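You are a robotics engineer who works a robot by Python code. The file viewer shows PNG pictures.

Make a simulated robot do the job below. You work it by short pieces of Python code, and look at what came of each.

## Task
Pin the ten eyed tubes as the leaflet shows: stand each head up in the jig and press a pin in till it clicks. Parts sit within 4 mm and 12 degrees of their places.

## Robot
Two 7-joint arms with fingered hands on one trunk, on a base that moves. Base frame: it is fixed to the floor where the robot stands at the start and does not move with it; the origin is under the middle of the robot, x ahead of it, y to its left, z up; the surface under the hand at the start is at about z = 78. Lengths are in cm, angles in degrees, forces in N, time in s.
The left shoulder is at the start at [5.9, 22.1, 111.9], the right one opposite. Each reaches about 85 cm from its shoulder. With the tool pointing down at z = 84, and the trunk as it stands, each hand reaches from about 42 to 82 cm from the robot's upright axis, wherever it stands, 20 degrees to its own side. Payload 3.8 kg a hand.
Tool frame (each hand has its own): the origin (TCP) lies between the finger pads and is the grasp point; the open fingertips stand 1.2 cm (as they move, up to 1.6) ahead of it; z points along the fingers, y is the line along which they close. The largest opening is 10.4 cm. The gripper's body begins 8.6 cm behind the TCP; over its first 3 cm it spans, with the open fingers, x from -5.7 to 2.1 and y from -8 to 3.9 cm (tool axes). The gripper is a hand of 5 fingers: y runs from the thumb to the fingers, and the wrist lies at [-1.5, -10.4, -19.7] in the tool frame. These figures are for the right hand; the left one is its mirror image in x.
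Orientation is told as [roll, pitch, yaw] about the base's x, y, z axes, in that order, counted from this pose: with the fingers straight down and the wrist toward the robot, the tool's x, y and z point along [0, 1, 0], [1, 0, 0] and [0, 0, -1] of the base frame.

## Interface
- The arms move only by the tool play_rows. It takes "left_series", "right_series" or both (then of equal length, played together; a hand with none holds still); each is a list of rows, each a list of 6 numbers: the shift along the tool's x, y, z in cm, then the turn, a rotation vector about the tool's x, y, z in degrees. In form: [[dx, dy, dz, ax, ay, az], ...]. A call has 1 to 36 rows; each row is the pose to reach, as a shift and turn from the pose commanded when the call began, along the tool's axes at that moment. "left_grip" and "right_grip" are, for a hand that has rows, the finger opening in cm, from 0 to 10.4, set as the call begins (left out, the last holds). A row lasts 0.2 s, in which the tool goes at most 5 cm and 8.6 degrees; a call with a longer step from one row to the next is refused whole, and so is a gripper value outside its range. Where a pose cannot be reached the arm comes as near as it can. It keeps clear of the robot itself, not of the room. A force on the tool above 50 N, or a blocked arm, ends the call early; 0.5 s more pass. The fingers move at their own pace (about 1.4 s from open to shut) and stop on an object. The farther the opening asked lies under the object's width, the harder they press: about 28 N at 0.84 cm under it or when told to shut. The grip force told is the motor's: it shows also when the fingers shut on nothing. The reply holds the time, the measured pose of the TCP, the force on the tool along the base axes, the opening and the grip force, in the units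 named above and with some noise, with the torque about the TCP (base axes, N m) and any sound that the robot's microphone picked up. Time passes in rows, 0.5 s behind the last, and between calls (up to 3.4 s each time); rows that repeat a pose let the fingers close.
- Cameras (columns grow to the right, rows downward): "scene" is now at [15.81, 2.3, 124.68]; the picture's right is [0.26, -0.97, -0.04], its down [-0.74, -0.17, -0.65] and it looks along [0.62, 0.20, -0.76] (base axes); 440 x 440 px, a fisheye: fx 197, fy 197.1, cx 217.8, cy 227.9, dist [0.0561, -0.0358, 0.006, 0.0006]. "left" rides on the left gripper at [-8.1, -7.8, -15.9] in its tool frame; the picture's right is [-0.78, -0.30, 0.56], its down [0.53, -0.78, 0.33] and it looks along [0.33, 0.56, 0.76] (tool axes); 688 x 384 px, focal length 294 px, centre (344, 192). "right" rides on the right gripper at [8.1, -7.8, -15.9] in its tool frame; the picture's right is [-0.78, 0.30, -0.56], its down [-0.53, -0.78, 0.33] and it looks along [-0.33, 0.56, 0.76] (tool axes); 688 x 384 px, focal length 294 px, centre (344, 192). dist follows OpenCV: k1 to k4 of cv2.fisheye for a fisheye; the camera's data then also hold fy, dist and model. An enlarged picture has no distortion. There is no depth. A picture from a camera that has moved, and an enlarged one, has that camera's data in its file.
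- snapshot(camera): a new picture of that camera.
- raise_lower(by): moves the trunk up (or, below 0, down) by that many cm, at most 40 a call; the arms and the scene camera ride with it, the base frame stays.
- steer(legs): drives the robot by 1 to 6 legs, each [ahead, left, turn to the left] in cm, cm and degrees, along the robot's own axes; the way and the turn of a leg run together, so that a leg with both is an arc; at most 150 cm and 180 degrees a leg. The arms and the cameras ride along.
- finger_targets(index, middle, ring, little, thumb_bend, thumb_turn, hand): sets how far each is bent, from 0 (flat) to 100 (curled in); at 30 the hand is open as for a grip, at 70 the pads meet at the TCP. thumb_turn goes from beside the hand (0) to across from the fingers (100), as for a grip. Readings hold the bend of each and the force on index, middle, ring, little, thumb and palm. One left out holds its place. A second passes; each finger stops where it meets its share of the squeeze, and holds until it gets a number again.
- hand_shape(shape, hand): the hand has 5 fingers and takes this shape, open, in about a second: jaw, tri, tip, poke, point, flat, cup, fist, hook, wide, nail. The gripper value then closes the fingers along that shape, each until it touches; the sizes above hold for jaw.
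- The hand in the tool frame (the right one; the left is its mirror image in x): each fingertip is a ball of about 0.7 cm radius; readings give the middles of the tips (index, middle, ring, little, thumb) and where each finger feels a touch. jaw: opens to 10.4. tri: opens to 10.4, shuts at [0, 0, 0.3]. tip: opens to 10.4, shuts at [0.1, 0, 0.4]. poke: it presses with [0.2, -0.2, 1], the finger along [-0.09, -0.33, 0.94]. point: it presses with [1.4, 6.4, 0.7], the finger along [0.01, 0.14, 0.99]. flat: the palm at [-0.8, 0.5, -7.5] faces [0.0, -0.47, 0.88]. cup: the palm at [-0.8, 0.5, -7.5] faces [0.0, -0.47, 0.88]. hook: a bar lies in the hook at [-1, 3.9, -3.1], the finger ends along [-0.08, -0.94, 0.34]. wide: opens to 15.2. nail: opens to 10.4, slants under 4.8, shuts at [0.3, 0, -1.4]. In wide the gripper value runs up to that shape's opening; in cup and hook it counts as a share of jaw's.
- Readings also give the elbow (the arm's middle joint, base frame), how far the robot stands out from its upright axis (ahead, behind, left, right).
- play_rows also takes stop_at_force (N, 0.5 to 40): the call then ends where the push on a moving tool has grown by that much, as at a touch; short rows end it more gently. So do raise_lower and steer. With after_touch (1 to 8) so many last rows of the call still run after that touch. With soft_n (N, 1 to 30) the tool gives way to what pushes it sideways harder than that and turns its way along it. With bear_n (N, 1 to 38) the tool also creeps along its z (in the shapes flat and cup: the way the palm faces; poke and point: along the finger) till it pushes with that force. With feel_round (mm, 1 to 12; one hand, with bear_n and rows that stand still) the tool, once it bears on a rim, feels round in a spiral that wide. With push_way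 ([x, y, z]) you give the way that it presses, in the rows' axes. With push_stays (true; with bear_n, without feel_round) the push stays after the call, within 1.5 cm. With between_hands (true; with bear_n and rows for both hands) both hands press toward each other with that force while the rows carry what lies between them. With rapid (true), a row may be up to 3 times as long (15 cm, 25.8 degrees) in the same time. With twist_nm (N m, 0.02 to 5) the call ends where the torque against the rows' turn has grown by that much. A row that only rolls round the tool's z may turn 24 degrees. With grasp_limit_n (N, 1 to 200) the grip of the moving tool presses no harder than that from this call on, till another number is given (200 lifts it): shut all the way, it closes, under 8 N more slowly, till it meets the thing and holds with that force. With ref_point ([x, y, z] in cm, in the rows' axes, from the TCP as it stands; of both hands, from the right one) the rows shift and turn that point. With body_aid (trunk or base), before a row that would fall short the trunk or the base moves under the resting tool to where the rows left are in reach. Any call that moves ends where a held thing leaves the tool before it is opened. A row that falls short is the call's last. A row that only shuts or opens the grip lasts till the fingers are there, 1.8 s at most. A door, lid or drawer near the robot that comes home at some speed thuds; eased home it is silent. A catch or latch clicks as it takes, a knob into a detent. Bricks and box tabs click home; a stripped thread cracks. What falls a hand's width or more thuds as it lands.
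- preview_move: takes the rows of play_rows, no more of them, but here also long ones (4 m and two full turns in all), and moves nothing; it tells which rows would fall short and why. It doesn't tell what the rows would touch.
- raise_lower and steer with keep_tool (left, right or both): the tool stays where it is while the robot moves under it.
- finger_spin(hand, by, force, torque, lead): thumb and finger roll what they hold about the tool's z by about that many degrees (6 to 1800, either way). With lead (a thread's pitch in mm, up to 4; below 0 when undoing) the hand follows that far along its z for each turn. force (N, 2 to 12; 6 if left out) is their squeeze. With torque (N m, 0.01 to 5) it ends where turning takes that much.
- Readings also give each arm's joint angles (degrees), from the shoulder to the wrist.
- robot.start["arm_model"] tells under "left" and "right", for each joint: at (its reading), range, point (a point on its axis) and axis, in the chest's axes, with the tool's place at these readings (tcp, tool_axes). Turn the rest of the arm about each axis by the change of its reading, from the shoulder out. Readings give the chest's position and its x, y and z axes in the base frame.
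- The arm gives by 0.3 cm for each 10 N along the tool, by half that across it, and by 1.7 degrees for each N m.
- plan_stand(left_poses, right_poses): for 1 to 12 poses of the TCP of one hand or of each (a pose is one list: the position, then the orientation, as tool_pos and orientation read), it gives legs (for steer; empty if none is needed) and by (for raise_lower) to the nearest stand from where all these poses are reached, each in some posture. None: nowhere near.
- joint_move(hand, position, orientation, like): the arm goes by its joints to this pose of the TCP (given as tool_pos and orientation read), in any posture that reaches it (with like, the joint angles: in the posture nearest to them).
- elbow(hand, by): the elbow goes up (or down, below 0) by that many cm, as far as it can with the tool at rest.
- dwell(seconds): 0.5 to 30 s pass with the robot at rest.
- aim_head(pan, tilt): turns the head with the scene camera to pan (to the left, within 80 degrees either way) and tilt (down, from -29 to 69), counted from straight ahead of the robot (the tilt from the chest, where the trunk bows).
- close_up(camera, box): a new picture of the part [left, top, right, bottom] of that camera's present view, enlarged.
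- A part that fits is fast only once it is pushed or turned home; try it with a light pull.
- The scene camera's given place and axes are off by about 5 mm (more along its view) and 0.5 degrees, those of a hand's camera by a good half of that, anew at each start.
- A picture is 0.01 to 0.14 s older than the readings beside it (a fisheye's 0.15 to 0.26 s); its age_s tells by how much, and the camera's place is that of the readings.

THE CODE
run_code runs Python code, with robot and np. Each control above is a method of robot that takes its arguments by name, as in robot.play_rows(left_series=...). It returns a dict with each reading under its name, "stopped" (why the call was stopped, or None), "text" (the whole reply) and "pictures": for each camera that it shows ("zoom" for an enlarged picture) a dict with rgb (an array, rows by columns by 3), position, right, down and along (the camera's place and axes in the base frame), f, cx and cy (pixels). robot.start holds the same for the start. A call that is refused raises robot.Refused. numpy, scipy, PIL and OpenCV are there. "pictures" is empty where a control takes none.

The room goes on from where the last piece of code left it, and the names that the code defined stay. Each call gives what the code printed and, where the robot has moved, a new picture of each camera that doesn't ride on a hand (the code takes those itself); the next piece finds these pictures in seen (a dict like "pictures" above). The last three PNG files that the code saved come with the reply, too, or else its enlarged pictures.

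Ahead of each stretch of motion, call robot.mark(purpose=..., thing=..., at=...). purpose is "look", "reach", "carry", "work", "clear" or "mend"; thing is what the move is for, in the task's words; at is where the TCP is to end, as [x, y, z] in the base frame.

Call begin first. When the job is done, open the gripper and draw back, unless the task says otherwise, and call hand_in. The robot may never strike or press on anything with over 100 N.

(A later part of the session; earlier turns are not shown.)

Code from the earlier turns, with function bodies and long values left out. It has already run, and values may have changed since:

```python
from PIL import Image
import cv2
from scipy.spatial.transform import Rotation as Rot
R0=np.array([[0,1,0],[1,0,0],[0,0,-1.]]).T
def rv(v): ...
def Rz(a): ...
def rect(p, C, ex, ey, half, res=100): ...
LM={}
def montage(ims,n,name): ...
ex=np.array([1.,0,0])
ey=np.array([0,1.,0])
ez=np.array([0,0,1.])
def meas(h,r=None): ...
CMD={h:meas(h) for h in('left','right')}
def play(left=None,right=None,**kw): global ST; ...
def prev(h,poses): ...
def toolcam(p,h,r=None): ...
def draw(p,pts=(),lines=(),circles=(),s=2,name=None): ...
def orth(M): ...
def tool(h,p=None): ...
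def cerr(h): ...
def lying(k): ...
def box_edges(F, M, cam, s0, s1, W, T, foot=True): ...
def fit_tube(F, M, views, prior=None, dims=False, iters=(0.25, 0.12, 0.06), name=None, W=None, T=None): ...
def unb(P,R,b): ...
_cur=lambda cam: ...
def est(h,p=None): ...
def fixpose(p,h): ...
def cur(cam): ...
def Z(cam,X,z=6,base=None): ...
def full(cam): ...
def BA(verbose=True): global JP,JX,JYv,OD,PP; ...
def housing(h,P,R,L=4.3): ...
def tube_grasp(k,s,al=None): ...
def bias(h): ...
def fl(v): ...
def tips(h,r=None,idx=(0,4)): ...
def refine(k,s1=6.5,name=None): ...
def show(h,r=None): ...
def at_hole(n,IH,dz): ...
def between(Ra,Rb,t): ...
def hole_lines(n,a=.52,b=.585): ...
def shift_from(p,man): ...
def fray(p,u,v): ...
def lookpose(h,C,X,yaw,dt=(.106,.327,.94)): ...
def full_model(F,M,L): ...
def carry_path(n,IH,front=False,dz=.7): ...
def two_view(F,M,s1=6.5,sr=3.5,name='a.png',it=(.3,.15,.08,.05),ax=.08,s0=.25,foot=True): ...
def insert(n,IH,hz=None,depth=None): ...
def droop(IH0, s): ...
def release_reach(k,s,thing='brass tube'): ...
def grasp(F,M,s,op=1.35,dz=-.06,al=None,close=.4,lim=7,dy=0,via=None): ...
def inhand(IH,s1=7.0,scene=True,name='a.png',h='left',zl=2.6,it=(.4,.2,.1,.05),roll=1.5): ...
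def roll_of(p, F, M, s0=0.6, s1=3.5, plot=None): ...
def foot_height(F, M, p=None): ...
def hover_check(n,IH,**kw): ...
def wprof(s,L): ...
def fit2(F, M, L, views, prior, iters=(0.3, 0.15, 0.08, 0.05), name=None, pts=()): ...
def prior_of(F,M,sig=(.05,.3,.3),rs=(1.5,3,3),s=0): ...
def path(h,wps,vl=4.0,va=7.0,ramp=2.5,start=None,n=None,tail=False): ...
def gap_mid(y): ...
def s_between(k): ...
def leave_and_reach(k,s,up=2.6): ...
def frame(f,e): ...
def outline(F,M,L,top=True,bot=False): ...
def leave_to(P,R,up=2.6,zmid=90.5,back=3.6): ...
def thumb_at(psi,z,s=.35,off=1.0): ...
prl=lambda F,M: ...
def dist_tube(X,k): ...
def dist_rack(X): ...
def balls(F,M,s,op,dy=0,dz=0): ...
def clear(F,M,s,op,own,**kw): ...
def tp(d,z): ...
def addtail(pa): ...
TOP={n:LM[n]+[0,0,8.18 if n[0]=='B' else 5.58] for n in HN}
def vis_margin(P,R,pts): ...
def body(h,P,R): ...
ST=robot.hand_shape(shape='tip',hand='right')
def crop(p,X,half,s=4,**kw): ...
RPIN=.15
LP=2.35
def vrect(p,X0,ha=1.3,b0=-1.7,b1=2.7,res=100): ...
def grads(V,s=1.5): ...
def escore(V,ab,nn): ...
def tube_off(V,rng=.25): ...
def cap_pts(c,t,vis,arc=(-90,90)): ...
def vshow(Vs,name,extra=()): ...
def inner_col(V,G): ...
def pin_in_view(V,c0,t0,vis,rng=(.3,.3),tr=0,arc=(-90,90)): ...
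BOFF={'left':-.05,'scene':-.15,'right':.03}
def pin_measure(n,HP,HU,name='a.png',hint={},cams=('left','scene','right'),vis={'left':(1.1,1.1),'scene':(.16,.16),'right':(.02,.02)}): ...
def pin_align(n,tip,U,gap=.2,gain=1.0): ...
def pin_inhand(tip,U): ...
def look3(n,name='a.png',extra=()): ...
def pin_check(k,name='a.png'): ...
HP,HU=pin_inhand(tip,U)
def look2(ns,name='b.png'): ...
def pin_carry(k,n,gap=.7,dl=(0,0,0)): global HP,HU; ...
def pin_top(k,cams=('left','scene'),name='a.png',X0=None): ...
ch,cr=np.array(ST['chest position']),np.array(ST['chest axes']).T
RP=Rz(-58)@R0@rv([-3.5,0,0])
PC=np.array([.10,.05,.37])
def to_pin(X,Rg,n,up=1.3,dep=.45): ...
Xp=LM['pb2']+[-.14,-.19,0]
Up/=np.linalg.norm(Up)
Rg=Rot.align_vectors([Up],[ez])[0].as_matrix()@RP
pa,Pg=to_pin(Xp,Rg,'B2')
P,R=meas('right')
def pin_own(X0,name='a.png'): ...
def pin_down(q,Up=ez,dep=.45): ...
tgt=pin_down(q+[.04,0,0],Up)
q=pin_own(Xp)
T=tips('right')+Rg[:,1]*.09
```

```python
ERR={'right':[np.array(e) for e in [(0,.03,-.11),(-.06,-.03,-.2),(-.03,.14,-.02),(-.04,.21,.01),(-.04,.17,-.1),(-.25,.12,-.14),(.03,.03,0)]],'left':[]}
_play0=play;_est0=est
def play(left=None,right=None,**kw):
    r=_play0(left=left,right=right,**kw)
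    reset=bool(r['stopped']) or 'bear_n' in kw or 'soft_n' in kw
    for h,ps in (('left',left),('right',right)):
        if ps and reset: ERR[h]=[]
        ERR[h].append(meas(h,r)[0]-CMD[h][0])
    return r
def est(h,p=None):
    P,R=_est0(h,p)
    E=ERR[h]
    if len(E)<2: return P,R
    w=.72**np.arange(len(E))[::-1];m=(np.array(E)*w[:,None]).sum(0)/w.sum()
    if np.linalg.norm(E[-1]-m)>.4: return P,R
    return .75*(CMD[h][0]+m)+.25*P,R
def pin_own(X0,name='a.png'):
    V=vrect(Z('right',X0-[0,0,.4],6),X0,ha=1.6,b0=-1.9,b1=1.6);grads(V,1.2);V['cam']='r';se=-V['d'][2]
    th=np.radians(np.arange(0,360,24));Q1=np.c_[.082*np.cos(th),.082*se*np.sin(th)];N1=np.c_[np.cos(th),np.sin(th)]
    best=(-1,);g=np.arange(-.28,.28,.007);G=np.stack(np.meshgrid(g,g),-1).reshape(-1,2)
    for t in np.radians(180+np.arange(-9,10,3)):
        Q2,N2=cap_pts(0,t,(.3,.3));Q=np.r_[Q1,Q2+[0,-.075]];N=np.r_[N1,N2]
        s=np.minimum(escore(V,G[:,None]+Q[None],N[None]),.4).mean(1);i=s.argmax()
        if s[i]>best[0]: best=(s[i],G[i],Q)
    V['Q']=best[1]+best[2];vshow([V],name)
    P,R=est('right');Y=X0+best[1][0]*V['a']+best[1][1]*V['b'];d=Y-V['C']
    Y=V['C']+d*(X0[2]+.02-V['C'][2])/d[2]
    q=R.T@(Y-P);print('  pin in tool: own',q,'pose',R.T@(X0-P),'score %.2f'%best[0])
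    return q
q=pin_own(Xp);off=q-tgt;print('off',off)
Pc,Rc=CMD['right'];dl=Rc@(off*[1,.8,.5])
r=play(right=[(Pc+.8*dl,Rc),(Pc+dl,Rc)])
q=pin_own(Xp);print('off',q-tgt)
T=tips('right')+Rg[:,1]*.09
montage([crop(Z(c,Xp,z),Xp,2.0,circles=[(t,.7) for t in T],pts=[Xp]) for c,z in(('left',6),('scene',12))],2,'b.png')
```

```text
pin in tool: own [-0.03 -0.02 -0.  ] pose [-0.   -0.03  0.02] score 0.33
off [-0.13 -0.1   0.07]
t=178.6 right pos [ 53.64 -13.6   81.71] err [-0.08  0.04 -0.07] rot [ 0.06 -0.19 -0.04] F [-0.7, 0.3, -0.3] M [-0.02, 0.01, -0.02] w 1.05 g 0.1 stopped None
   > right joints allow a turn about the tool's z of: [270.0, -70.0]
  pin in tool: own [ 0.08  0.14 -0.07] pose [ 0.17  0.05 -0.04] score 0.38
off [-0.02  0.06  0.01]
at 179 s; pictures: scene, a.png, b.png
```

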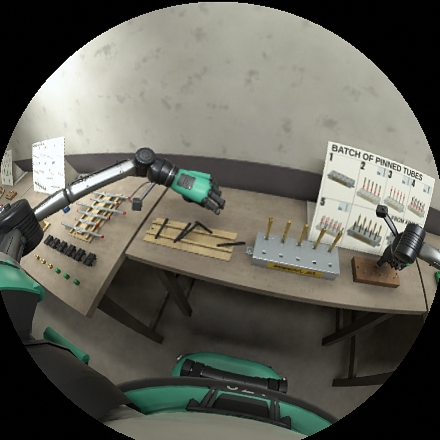

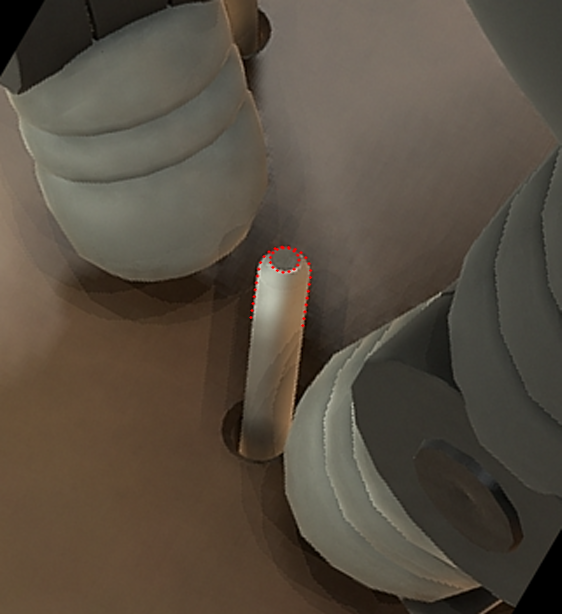

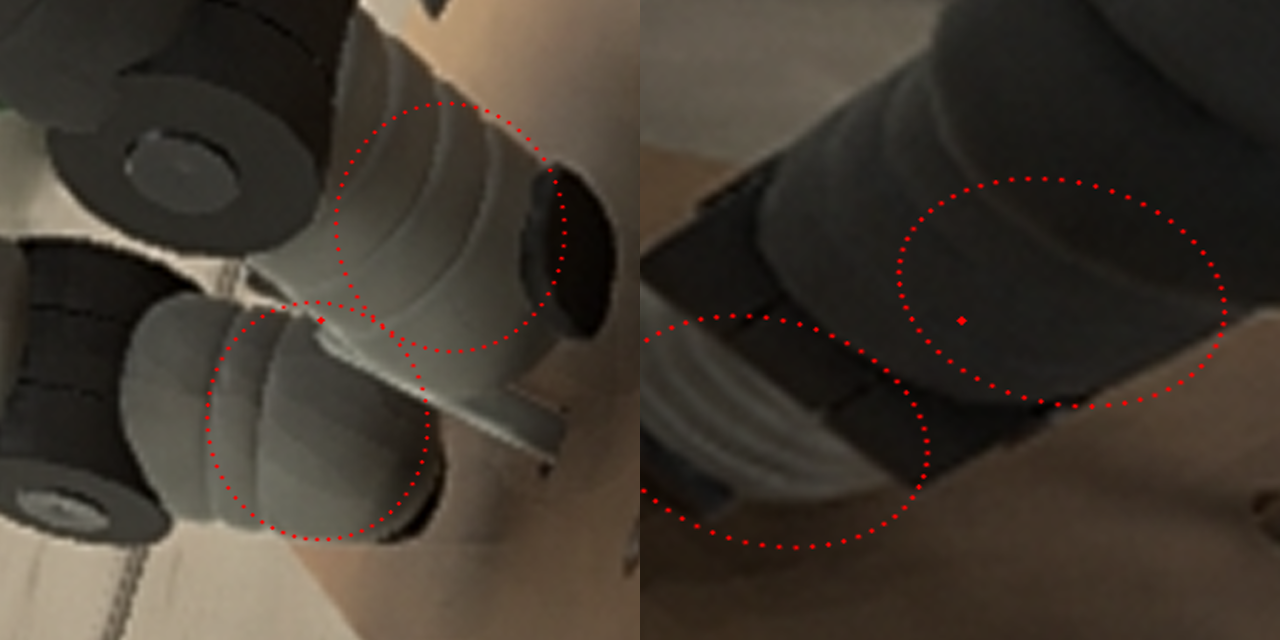

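```python
def pin_pinch(q,Up=ez):
    global HP,HU
    r=play(right=[CMD['right']],right_grip=.05,grasp_limit_n=4);show('right')
    ff=r['right_finger forces'];T=np.array(r['right_fingertips']);tc=r['right_touch']
    if min(ff[0],ff[4])<1.5 or not tc or tc[0] is None or tc[4] is None: print('weak pinch');return False
    dx=(tc[0][0]+tc[4][0]-T[0,0]-T[4,0])/2;gp=T[0,1]-T[4,1];print('  pin off the middle %.2f, tips apart %.2f'%(dx,gp))
    HP=np.array([q[0]-.04,q[1]-.07,q[2]]);HU=CMD['right'][1].T@Up
    return abs(dx)<.2 and gp>1.2
def pin_carry(n,gap=.7):
    Pc,Rc=CMD['right'];Ph=TOP[n]+[0,0,LP+gap]-RP@HP
    pa=[(Pc+[0,0,.4],Rc),(Pc+[0,0,1.1],Rc)]
    zt_=95.7 if n[0]=='B' else 93.1;xm=Ph[0] if n[0]=='B' else 50.0
    w=[(Pc+[0,.3,4],between(Rc,RP,.3)),(np.array([(xm+Pc[0])/2,-3,zt_-2.5]),RP)]
    if Ph[1]>7: w+=[(np.array([xm,2.0,zt_]),RP)]
    w+=[(np.array([xm,Ph[1]-2.6,zt_]),RP),(Ph+[0,0,1.0],RP)]
    pa+=path('right',w,vl=4.2,start=pa[-1])+[(Ph+[0,0,z],RP) for z in (.35,.06,0)]
    robot.mark(purpose='carry',thing='pin',at=fl(Ph))
    r=play(right=pa);show('right')
if pin_pinch(q,Up):
    pin_carry('B2');tip,U,Vs=pin_measure('B2',HP,HU)
```

```text
t=179.6 right pos [ 53.64 -13.61  81.71] err [-0.08  0.03 -0.07] rot [ 0.06 -0.19 -0.14] F [-0.7, -0.4, 0.4] M [0.01, 0.01, 0.0] w 0.0 g 4.2 stopped None
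   > left_mean force: [-0.17, 0.17, 0.16]
   > right_mean force: [-0.01, -0.11, 0.17]
   > right joints allow a turn about the tool's z of: [270.0, -70.0]
  tips [[0.2, 0.5, 0.47], [-0.84, -0.35, -4.84], [-0.01, -0.8, 0.29]] forces [3.4, 0.0, 0.1, 0.0, 3.2, 0.1] touch [[0.08, 0.0, 0.46], None, None, None, [0.09, -0.29, 0.31]]
  pin off the middle -0.01, tips apart 1.30
t=183.1 right pos [55.14 13.95 93.11] err [ 0.04  0.23 -0.11] rot [-0.01 -0.36  0.02] F [0.1, 1.0, -0.1] M [0.01, -0.01, -0.01] w 0.0 g 3.9 stopped None
   > right joints allow a turn about the tool's z of: [240.0, -110.0]
  tips [[0.24, 0.29, 0.37], [-0.82, -0.31, -5.57], [0.12, -0.99, 0.26]] forces [6.1, 0.0, 0.1, 0.1, 6.1, 0.0] touch [[0.11, -0.25, 0.45], None, None, None, [0.13, -0.5, 0.27]]
  left: tube off 0.093 dw 0.015 pin lateral -0.046 b 0.63 tilt -0.9 score 0.331
  scene: tube off -0.002 dw 0.015 pin lateral -0.473 b 0.41 tilt -0.4 score 0.325
  right: tube off -0.027 dw 0.005 pin lateral 0.139 b 0.01 tilt -4.9 score 0.457
  res [0.2, 0.1, 0.5, 0.1, -0.6, 0.0, 0.0, 1.0, 0.6, -0.2, 0.4, -1.3]
  tip-bore [-0.056, 0.53, 0.595] axis [0.037, -0.151, 0.988] top-pred [ 0.07  0.04 -0.06]
at 183 s; pictures: scene, a.png
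```

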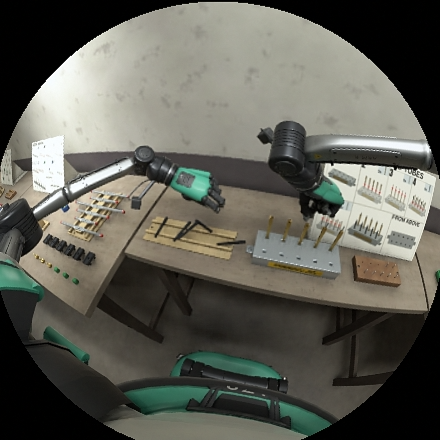

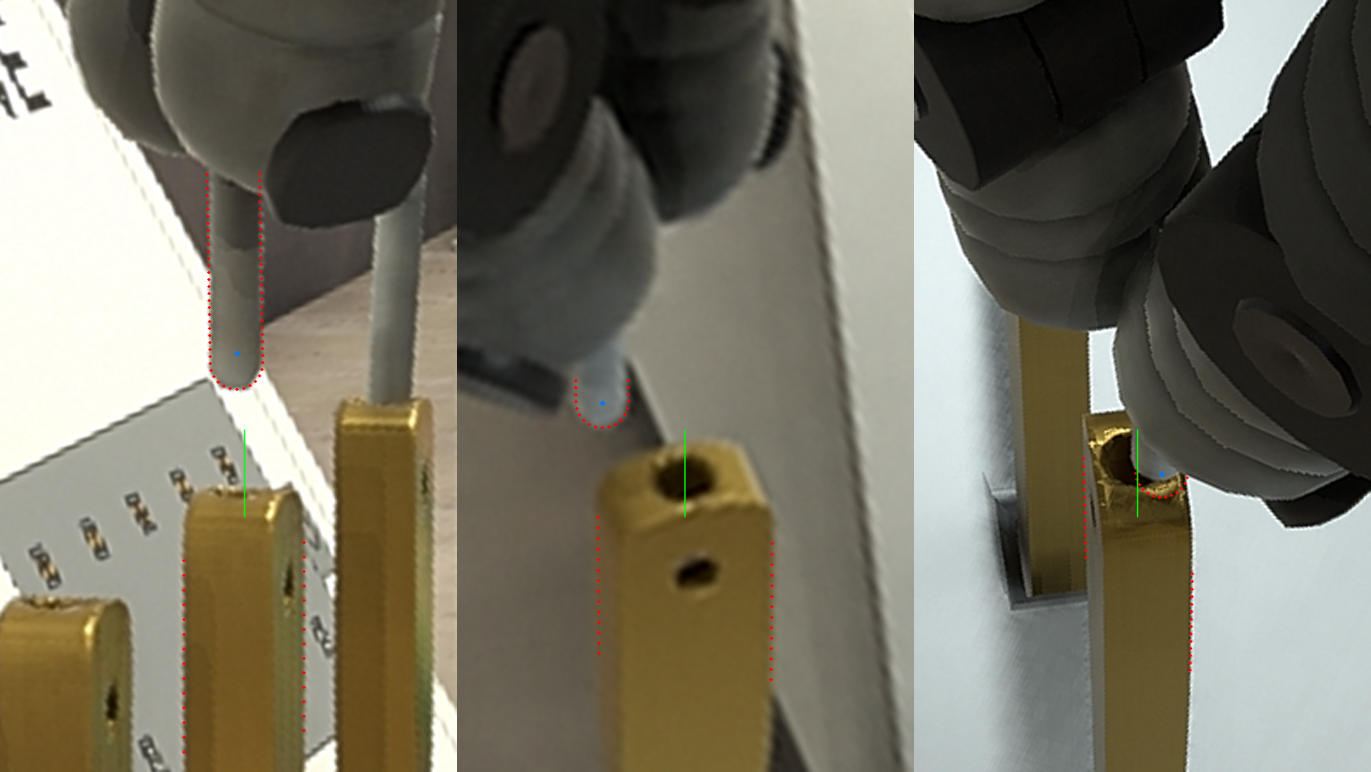

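```python
def fmid():
    T=np.array(ST['right_fingertips']);return (T[0]+T[4])/2
HP=HP+[0.06,-.2,0]
tip,U,Vs=pin_measure('B2',HP,HU,name='b.png',vis={'left':(1.0,1.0),'scene':(.16,.35),'right':(.02,.02)})
def pin_lower(n,tip,U,gap=.15,gain=1.0):
    global HP,HU
    HP,HU=pin_inhand(tip,U)
    Pn,Rn=pin_align(n,tip,U,gap=gap,gain=gain);Pc,Rc=CMD['right']
    pa=[(Pc+(Pn-Pc)*[.7,.7,.2],between(Rc,Rn,.7)),(Pc+(Pn-Pc)*[1,1,.6],Rn),(Pc+(Pn-Pc)*[1,1,.93],Rn),(Pn,Rn)]
    r=play(right=pa);show('right')
pin_lower('B2',tip,U,gap=.17,gain=.8)
tip,U,Vs=pin_measure('B2',HP,HU)
```

```text
left: tube off 0.093 dw 0.015 pin lateral -0.048 b 0.63 tilt -0.9 score 0.343
  scene: tube off -0.002 dw 0.015 pin lateral -0.484 b 0.41 tilt -0.6 score 0.308
  right: tube off -0.027 dw 0.005 pin lateral 0.144 b 0.01 tilt -2.6 score 0.461
  res [0.3, 0.1, 0.6, 0.1, -0.6, 0.0, 0.0, 1.2, 0.4, -0.1, 0.2, -0.6]
  tip-bore [-0.056, 0.532, 0.595] axis [0.021, -0.071, 0.997] top-pred [ 0.09  0.03 -0.02]
t=184.1 right pos [55.04 13.39 92.73] err [-0.07  0.07 -0.09] rot [-0.03 -0.02 -0.08] F [-0.3, 0.4, 0.7] M [-0.01, 0.03, 0.02] w 0.0 g 3.8 stopped None
   > right joints allow a turn about the tool's z of: [240.0, -110.0]
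  tips [[0.24, 0.29, 0.37], [-0.82, -0.31, -5.57], [0.12, -0.99, 0.26]] forces [6.1, 0.1, 0.0, 0.1, 6.1, 0.1] touch [[0.13, -0.18, 0.4], None, None, None, [0.07, -0.52, 0.3]]
  left: tube off 0.083 dw 0.015 pin lateral 0.090 b 0.27 tilt 0.7 score 0.376
  scene: tube off 0.008 dw 0.015 pin lateral -0.064 b 0.23 tilt 1.2 score 0.250
  right: tube off -0.075 dw 0.010 pin lateral 0.202 b 0.20 tilt -1.5 score 0.265
  res [1.6, 0.2, -0.7, -0.6, -1.0, -1.8, -0.2, -1.5, -0.1, 0.0, 0.1, -0.7]
  tip-bore [-0.148, 0.144, 0.2] axis [0.015, -0.097, 0.995] top-pred [-0.1  -0.01  0.01]
at 184 s; pictures: scene, b.png, a.png
```

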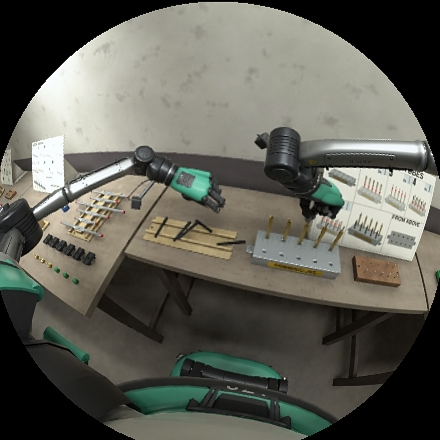

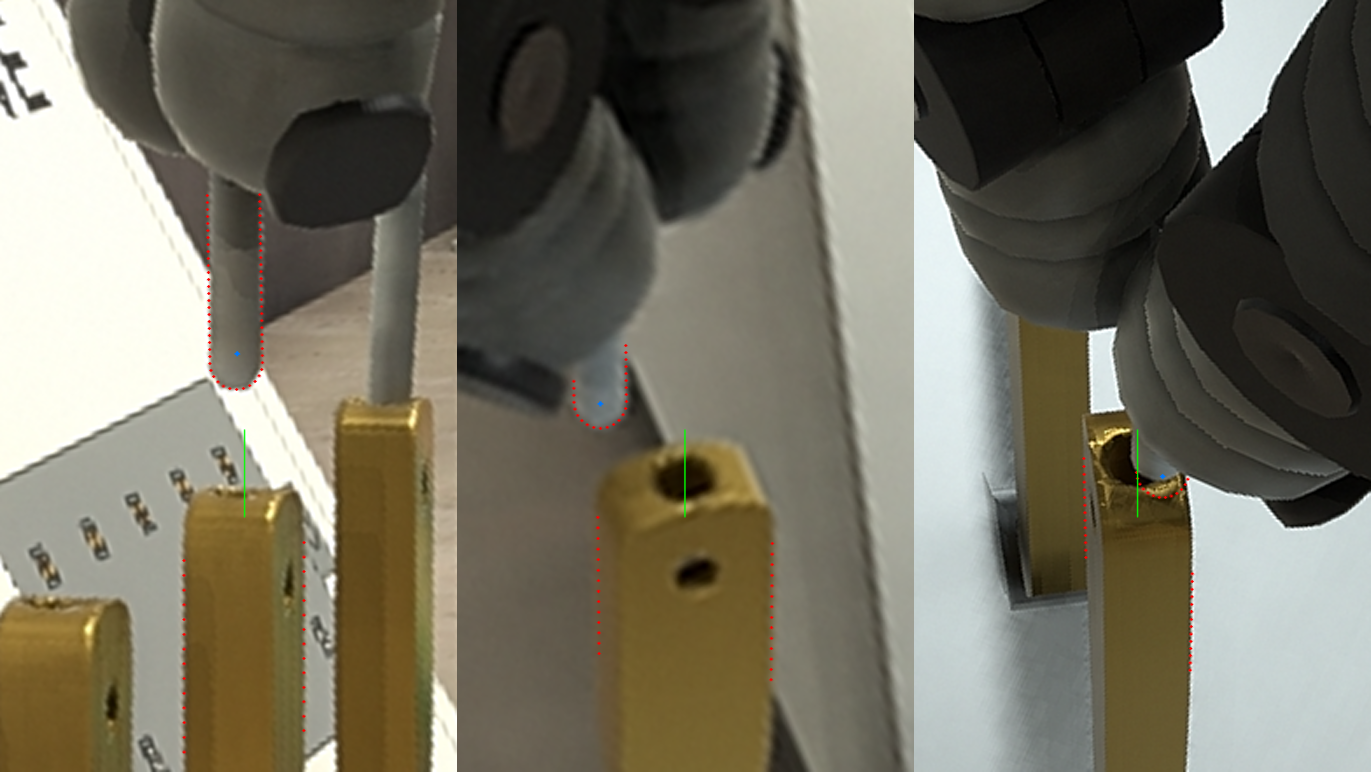

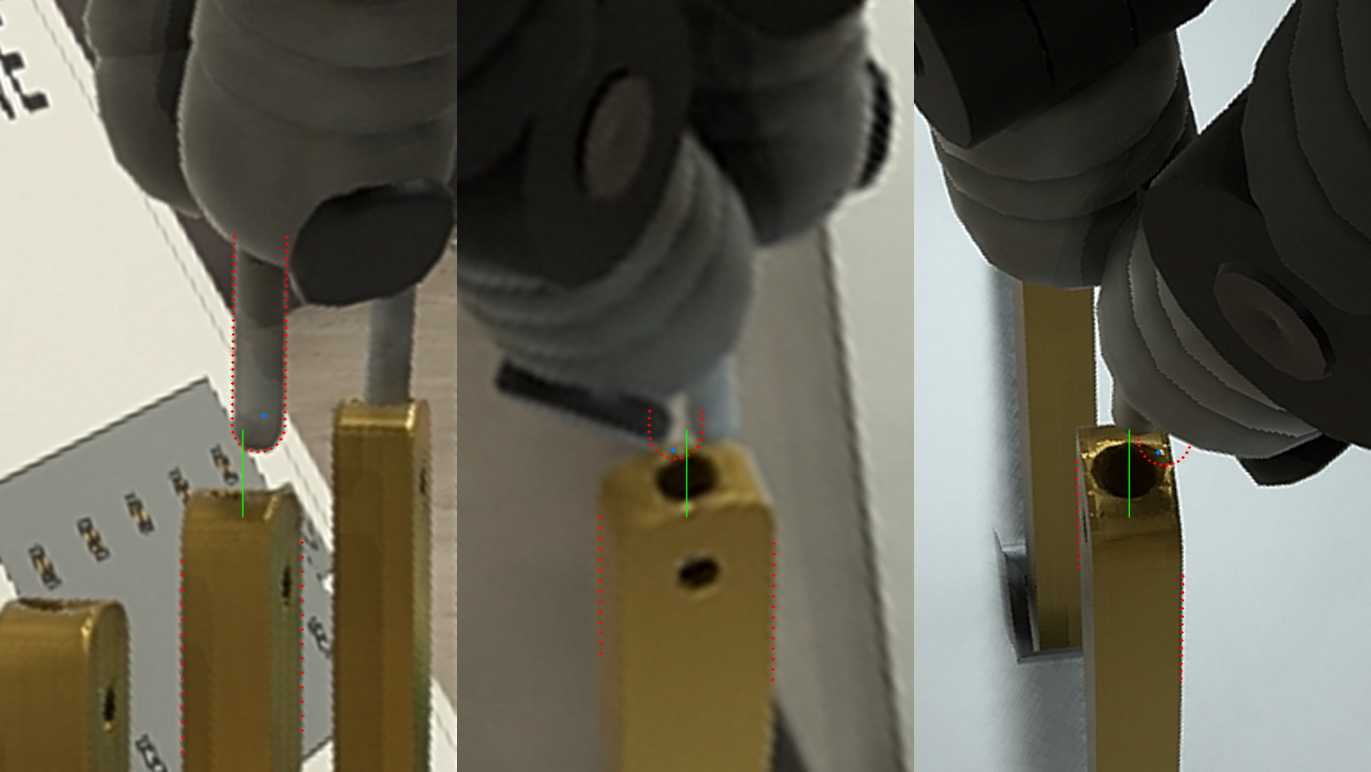

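```python
def lat2(n,l,s):
    A=[]
    for c in ('left','scene'):
        d=TOP[n]-np.array(full(c)['position']);a=np.cross(d,ez);A.append(a[:2]/np.linalg.norm(a))
    return np.linalg.solve(np.array(A),[l,s])
def pin_feed(n,off,gap,dep=.5):
    Pc,Rc=CMD['right'];d=np.r_[-np.array(off),0];z0=est('right')[0][2]
    robot.mark(purpose='work',thing='pin',at=fl(Pc+d-[0,0,gap+dep]))
    zs=[.15*gap,.7*gap,gap+.12,gap+.32,gap+dep]
    r=play(right=[(Pc+d-[0,0,z],Rc) for z in zs],stop_at_force=2.5);show('right')
    print('  depth',round(z0-est('right')[0][2]-gap,2));return look3(n)
off=lat2('B2',.09,.15);print(off)
Vs=pin_feed('B2',off,.2)
```

```text
[-0.07 -0.14]
t=185.4 right pos [55.07 13.64 92.17] err [-0.11  0.18  0.05] rot [-0.14 -0.21  0.03] F [0.1, -0.6, 1.5] M [0.01, 0.02, -0.01] w 0.0 g 4.3 stopped None
   > right joints allow a turn about the tool's z of: [240.0, -110.0]
  tips [[0.24, 0.29, 0.37], [-0.82, -0.31, -5.57], [0.12, -0.99, 0.26]] forces [6.2, 0.0, 0.0, 0.0, 6.2, 0.0] touch [[0.11, -0.2, 0.38], None, None, None, [0.09, -0.54, 0.23]]
  depth 0.45
[np.float64(0.06), np.float64(0.01), np.float64(-0.04)]
at 185 s; pictures: scene, a.png
```

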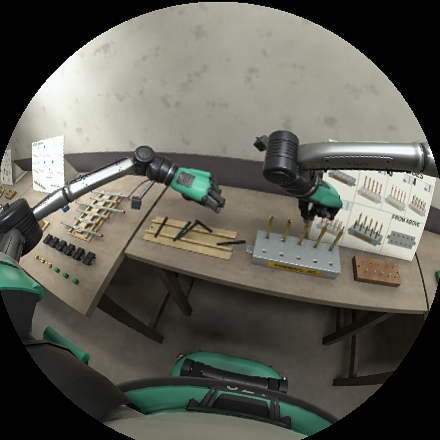

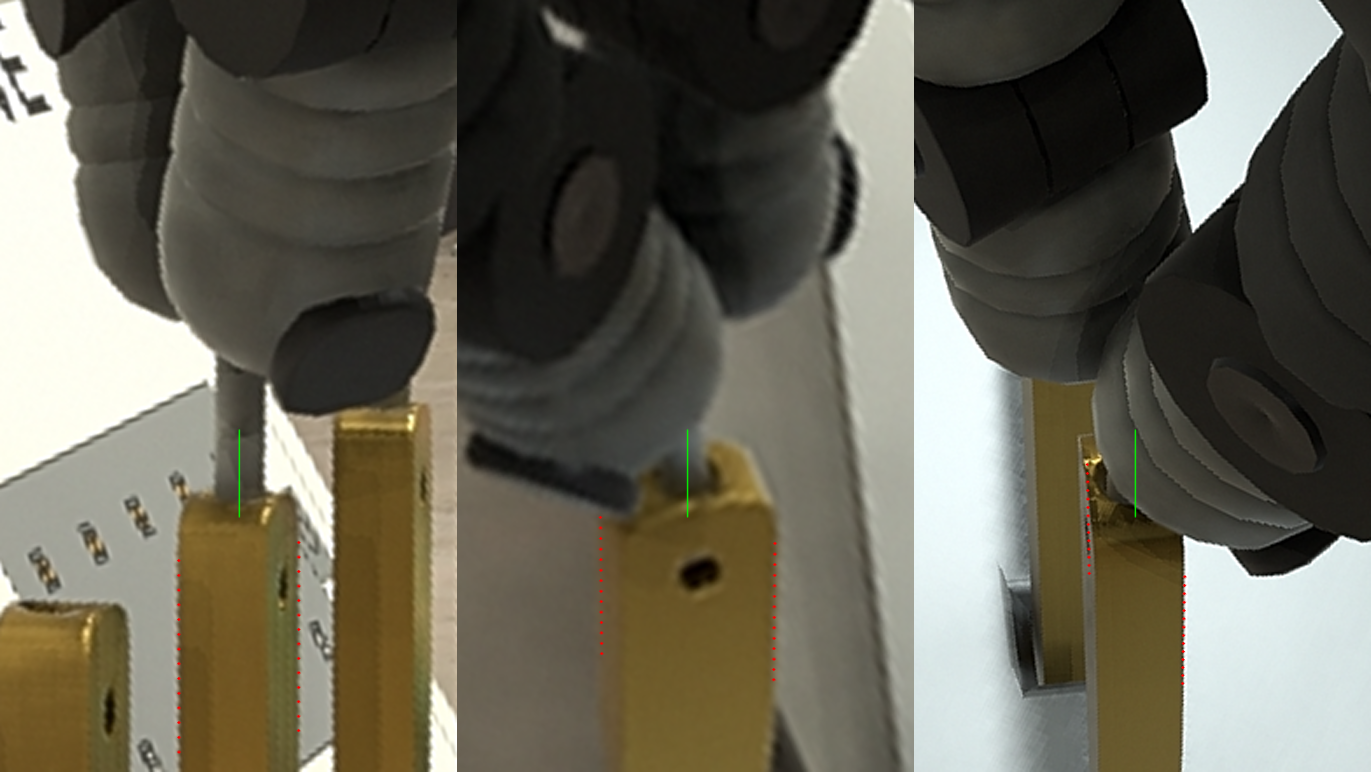

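```python
STEADY=np.array([-.05,.09,-.04])
def pin_fetch(k,n):
    robot.mark(purpose='clear',thing='pin',at=fl(CMD['right'][0]+[0,0,2]))
    r=play(right=[CMD['right']],right_grip=1.1)
    pa,Pg=to_pin(LM[k],RP,n,up=1.4)
    robot.mark(purpose='reach',thing='pin',at=fl(Pg))
    r=play(right=pa);q=pin_own(LM[k],'b.png')
    q=q-.7*RP.T@(STEADY-ERR['right'][-1])*[1,1,0]
    tgt=pin_down(q);q=pin_own(LM[k]);print('off',q-tgt)
    T=tips('right')+RP[:,1]*.09
    montage([crop(Z('left',LM[k],6),LM[k],2.0,circles=[(t,.7) for t in T],pts=[LM[k]])],2,'b.png')
    return q,tgt
q,tgt=pin_fetch('pb3','B2')
_=look2(['B4','B3','B2'],'c.png')
```

```text
t=186.9 right pos [55.23 13.44 92.09] err [ 0.05 -0.02 -0.03] rot [-0.06 -0.15  0.03] F [0.0, -0.6, -1.0] M [-0.02, -0.01, -0.02] w 1.29 g 0.0 stopped None
   > left_mean force: [0.05, 0.0, -0.02]
   > right_mean force: [-0.16, -0.13, 0.68]
   > right joints allow a turn about the tool's z of: [240.0, -110.0]
t=189.9 right pos [ 53.73 -16.12  82.97] err [-0.03  0.21 -0.12] rot [-0.12 -0.19  0.21] F [-0.1, 0.0, 0.7] M [0.03, 0.0, 0.0] w 1.23 g 0.1 stopped None
   > right joints allow a turn about the tool's z of: [270.0, -70.0]
  pin in tool: own [0.1  0.29 1.26] pose [0.07 0.12 1.27] score 0.33
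t=191.1 right pos [ 54.01 -16.38  81.59] err [ 0.08  0.11 -0.18] rot [-0.12 -0.19  0.21] F [-0.4, -0.2, -0.2] M [-0.02, -0.01, -0.03] w 1.23 g 0.0 stopped None
   > right joints allow a turn about the tool's z of: [270.0, -70.0]
  tips [[0.12, 1.36, 0.37], [-0.81, -0.4, -4.77], [0.03, -1.34, 0.22]] forces [0.1, 0.0, 0.0, 0.1, 0.0, 0.0] touch None
  pin in tool: own [ 0.01 -0.03 -0.12] pose [-0.02 -0.07 -0.11] score 0.32
off [-0.09 -0.1  -0.04]
at 191 s; pictures: scene, a.png, b.png, c.png
```

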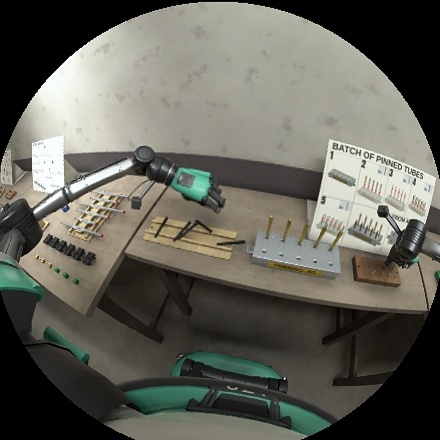

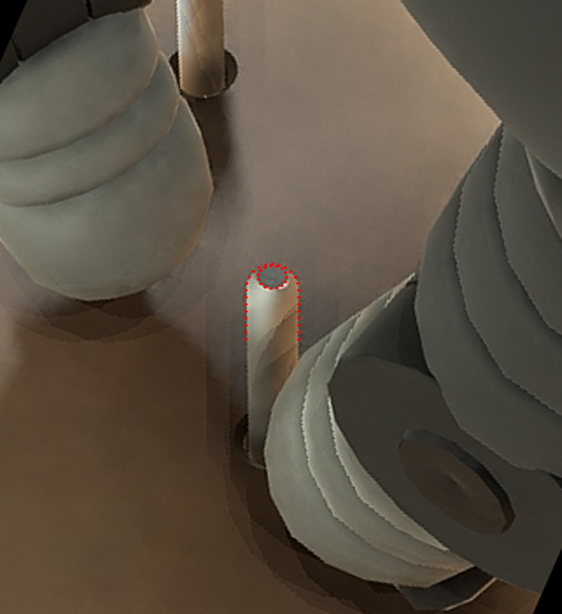

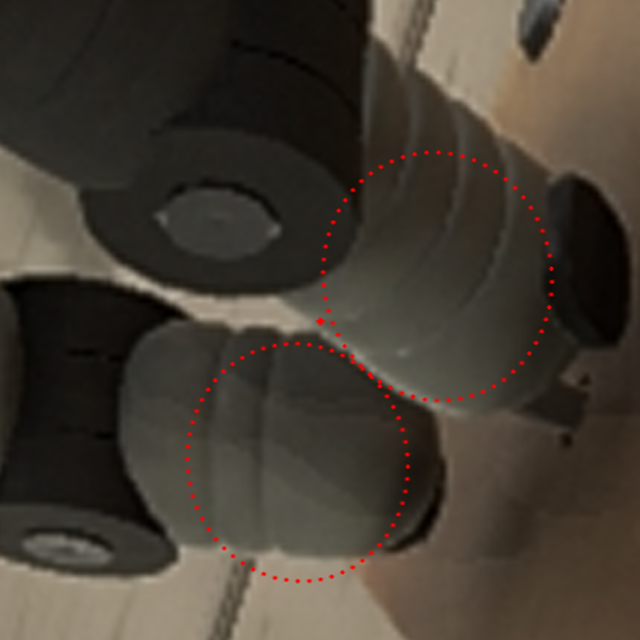

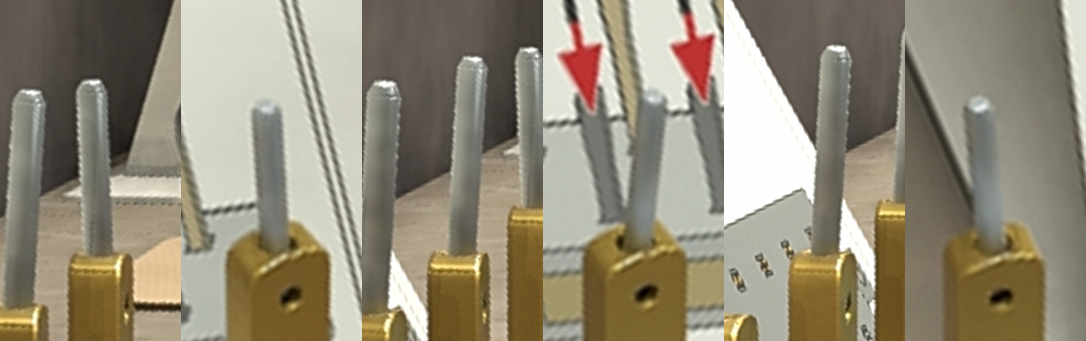

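```python
def pin_trim(k,q,tgt,g=(.8,.75,.5)):
    off=q-tgt
    if abs(off[0])<.055 and abs(off[1])<.12 and abs(off[2])<.13: return q
    Pc,Rc=CMD['right'];dl=Rc@(off*g)
    r=play(right=[(Pc+.8*dl,Rc),(Pc+dl,Rc)]);q=pin_own(LM[k],'b.png');print('off',q-tgt);return q
def pin_over(n,q):
    global HP
    m0=fmid();pin_carry(n);HP=HP+(fmid()-m0)*[1,1,0]
    return pin_measure(n,HP,HU)
BOFF['left']=-.11
q=pin_trim('pb3',q,tgt)
if abs((q-tgt)[0])<.07 and abs((q-tgt)[1])<.14 and pin_pinch(q):
    tip,U,Vs=pin_over('B1',q)
```

```text
t=191.8 right pos [ 53.82 -16.36  81.65] err [-0.    0.1  -0.13] rot [-0.06 -0.28  0.21] F [0.8, 0.3, -0.3] M [-0.01, 0.03, 0.01] w 1.23 g 0.0 stopped None
   > right joints allow a turn about the tool's z of: [270.0, -70.0]
  pin in tool: own [ 0.07  0.08 -0.1 ] pose [ 0.06  0.02 -0.08] score 0.33
off [-0.03  0.01 -0.02]
t=192.9 right pos [ 53.87 -16.39  81.67] err [ 0.05  0.07 -0.11] rot [-0.1  -0.41  0.22] F [0.8, -0.2, -0.2] M [0.0, -0.03, 0.04] w 0.0 g 3.1 stopped None
   > left_mean force: [-0.01, 0.28, -0.14]
   > right_mean force: [0.28, -0.16, 0.34]
   > right joints allow a turn about the tool's z of: [270.0, -70.0]
  tips [[0.15, 0.22, 0.36], [-0.74, -0.44, -4.96], [-0.05, -0.96, 0.27]] forces [5.6, 0.0, 0.1, 0.0, 4.9, 0.0] touch [[0.05, -0.08, 0.4], None, None, None, [-0.05, -0.45, 0.36]]
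  pin off the middle -0.05, tips apart 1.18
at 193 s; pictures: scene, b.png
```

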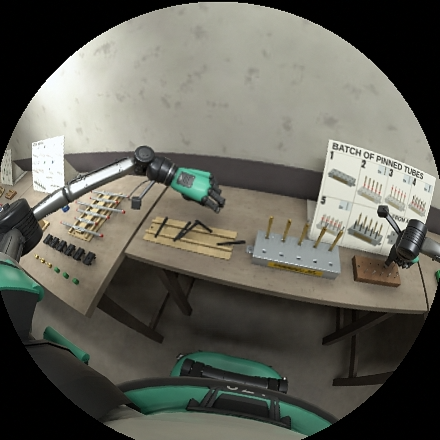

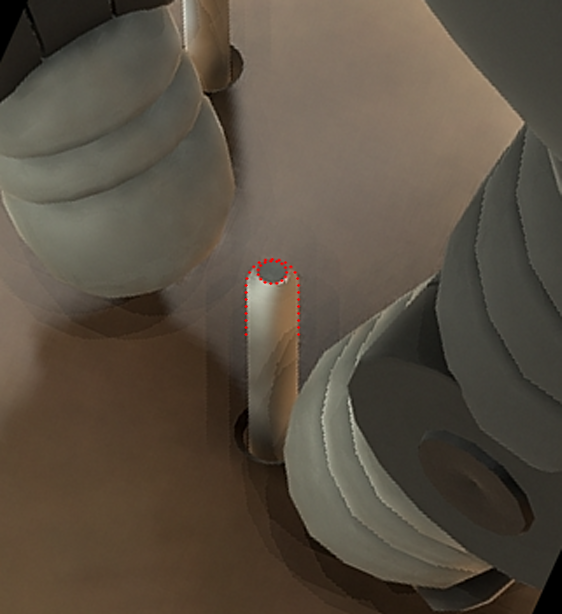

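```python
HP=np.array([.03,-.2,-.1]);PC=np.array([.10,-.05,.37])
tip,U,Vs=pin_over('B1',q)
```

```text
t=197.1 right pos [55.2  18.22 93.1 ] err [-0.15  0.12 -0.11] rot [ 0.07 -0.31  0.22] F [0.2, -0.6, 0.1] M [0.0, 0.02, 0.0] w 0.0 g 4.0 stopped None
   > right joints allow a turn about the tool's z of: [240.0, -110.0]
  tips [[0.25, 0.25, 0.43], [-0.9, -0.47, -5.19], [-0.08, -0.63, 0.4]] forces [0.0, 0.0, 0.0, 0.0, 0.1, 0.0] touch None
  left: tube off 0.073 dw 0.015 pin lateral 0.275 b 0.95 tilt 5.3 score 0.136
  scene: tube off 0.030 dw 0.020 pin lateral 0.031 b 0.27 tilt -0.8 score 0.162
  right: tube off -0.127 dw 0.005 pin lateral 0.115 b 0.49 tilt 3.9 score 0.257
  res [-4.9, -0.3, -2.4, 1.2, 0.9, 3.1, 0.7, -5.2, -1.0, 1.0, -0.4, -0.3]
  tip-bore [-0.167, -0.014, 0.909] axis [-0.052, -0.036, 0.998] top-pred [-0.37 -0.07  0.29]
at 200 s; pictures: scene, a.png
```

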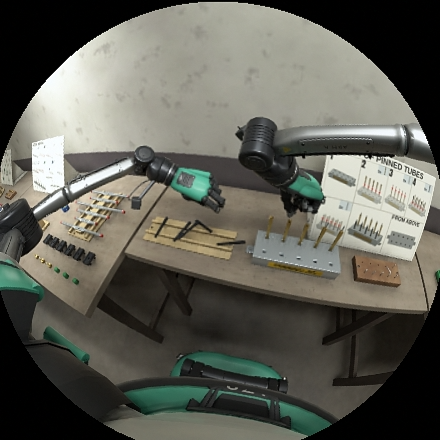

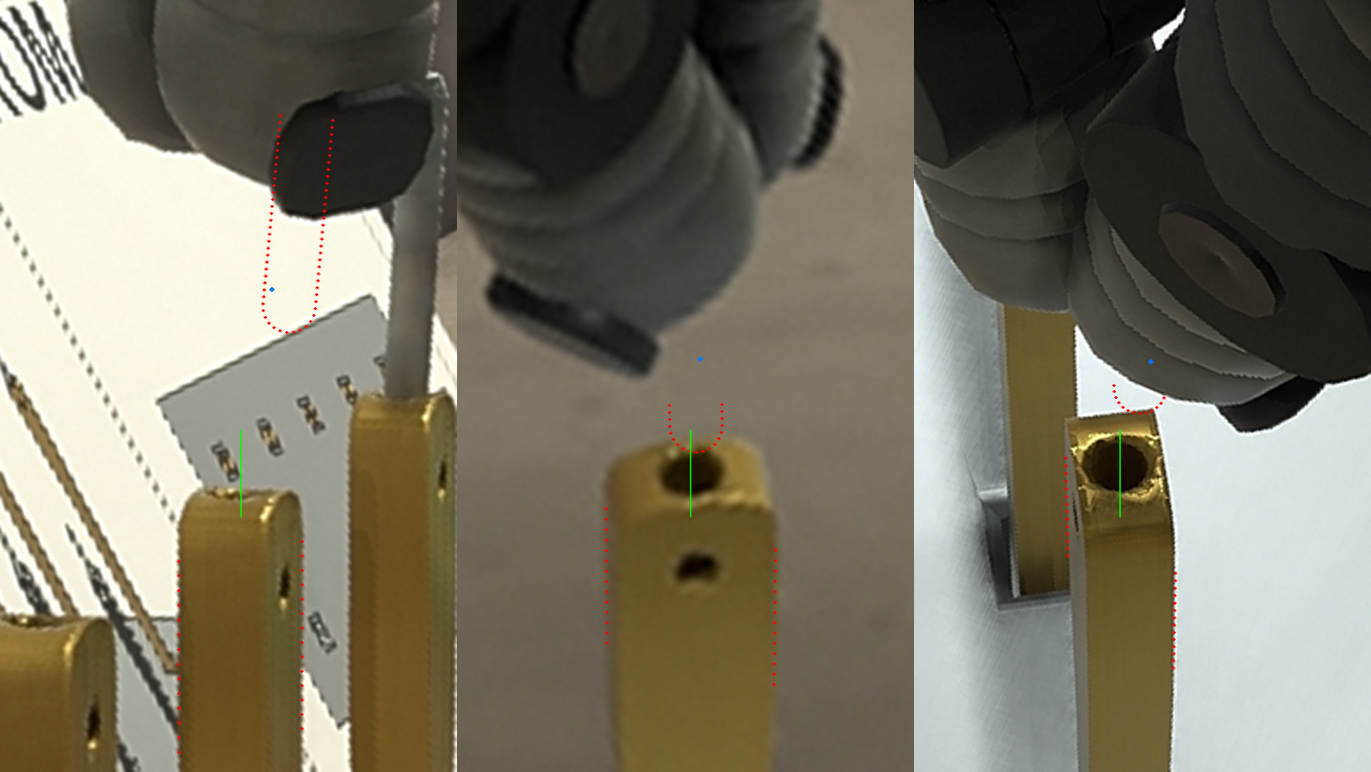

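```python
print([l for l in ST['text'].split('\n') if not l.startswith(('left_','right_'))])
draw(Z('scene',np.array([53,-11,80]),5),name='a.png',s=3)
draw(Z('left',np.array([53,-8,81]),6),name='c.png')
```

```text
['time: 197.1', "right joints allow a turn about the tool's z of: [240.0, -110.0]", 'trunk travel left (down, up): [-20.3, 25.4]', 'robot x, y, heading: [4.82, 23.08, 0.0]', 'stands out: [56.4, 36.2, 53.4, 35.6]', 'chest position: [7.03, 23.3, 112.63]', 'chest axes: [[0.9852, 0.0001, -0.1714], [-0.0001, 1.0, -0.0001], [0.1714, 0.0001, 0.9852]]', 'head pan, tilt: [15.0, 39.5]']
at 204 s; pictures: a.png, c.png
```

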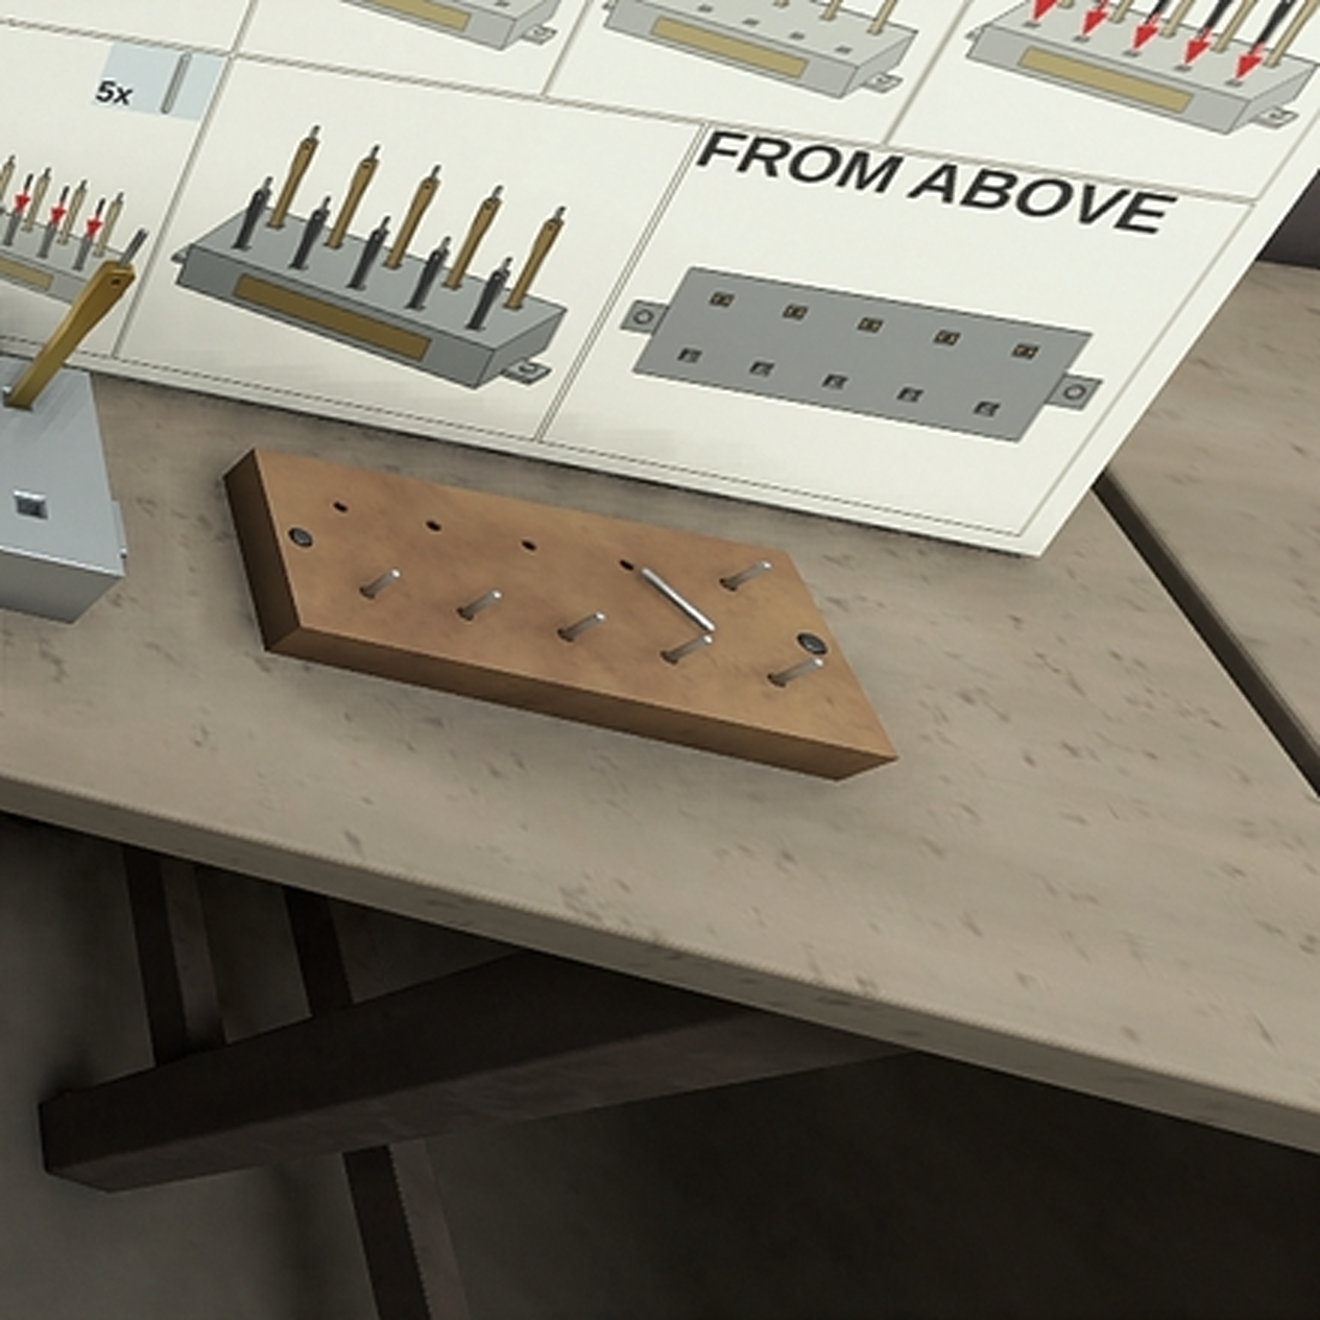

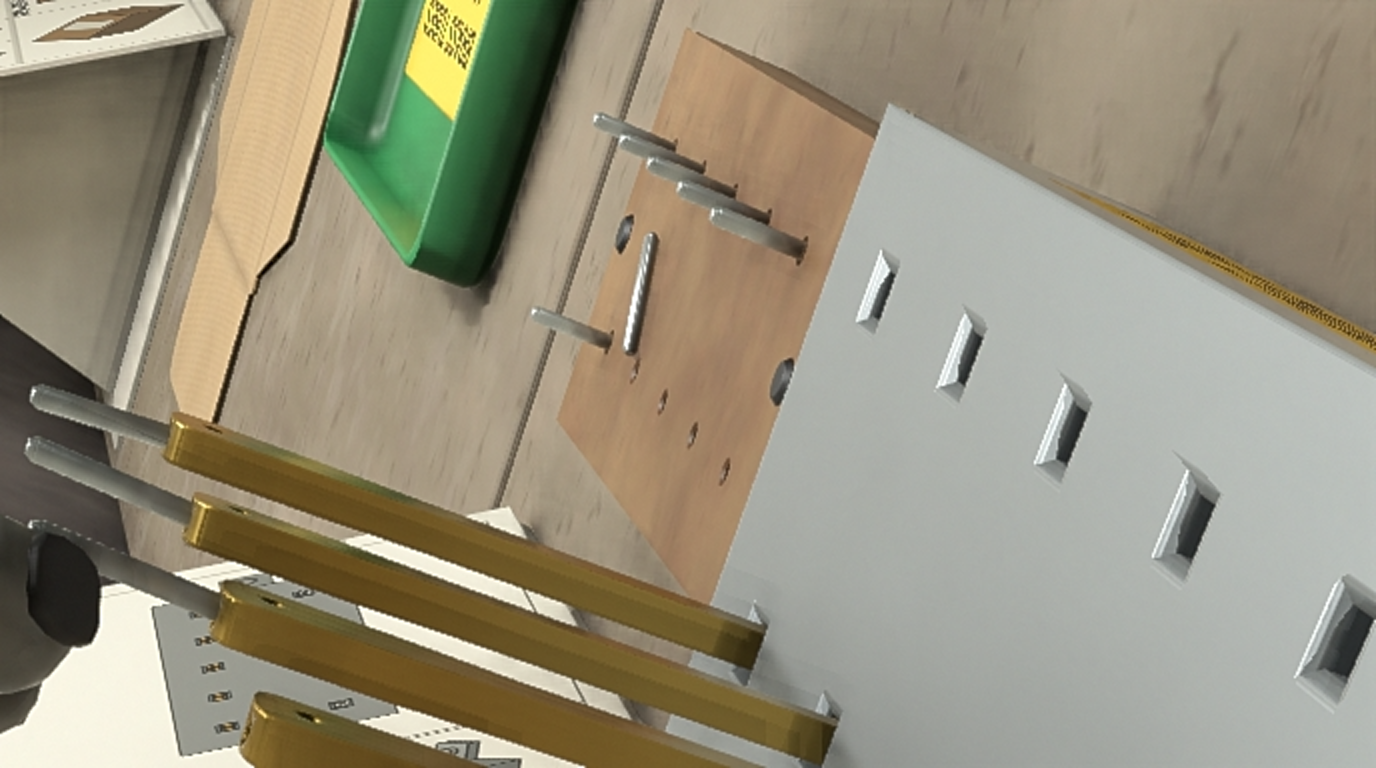

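```python
ZB=80.28
pS=Z('scene',np.array([52.6,-17.6,80.4]),14);pL=Z('left',np.array([52.6,-17.6,80.4]),6)
C0=np.array([52.6,-17.8,ZB+RPIN])
im,sa,sb=rect(pS,C0,ex,ey,3.2,res=100)
im=im.copy()
for v in np.arange(-3,3.1,1):
    j=int((3.2-v)*100);cv2.line(im,(j,0),(j,8),(255,0,0),1);cv2.line(im,(0,j),(8,j),(255,0,0),1)
Image.fromarray(im).save('a.png')
draw(pL,name='b.png',pts=[LM['pb4'],LM['pf3'],LM['pf4'],LM['pb4']-[0,0,1.5]])
```

```text
at 207 s; pictures: a.png, b.png
```

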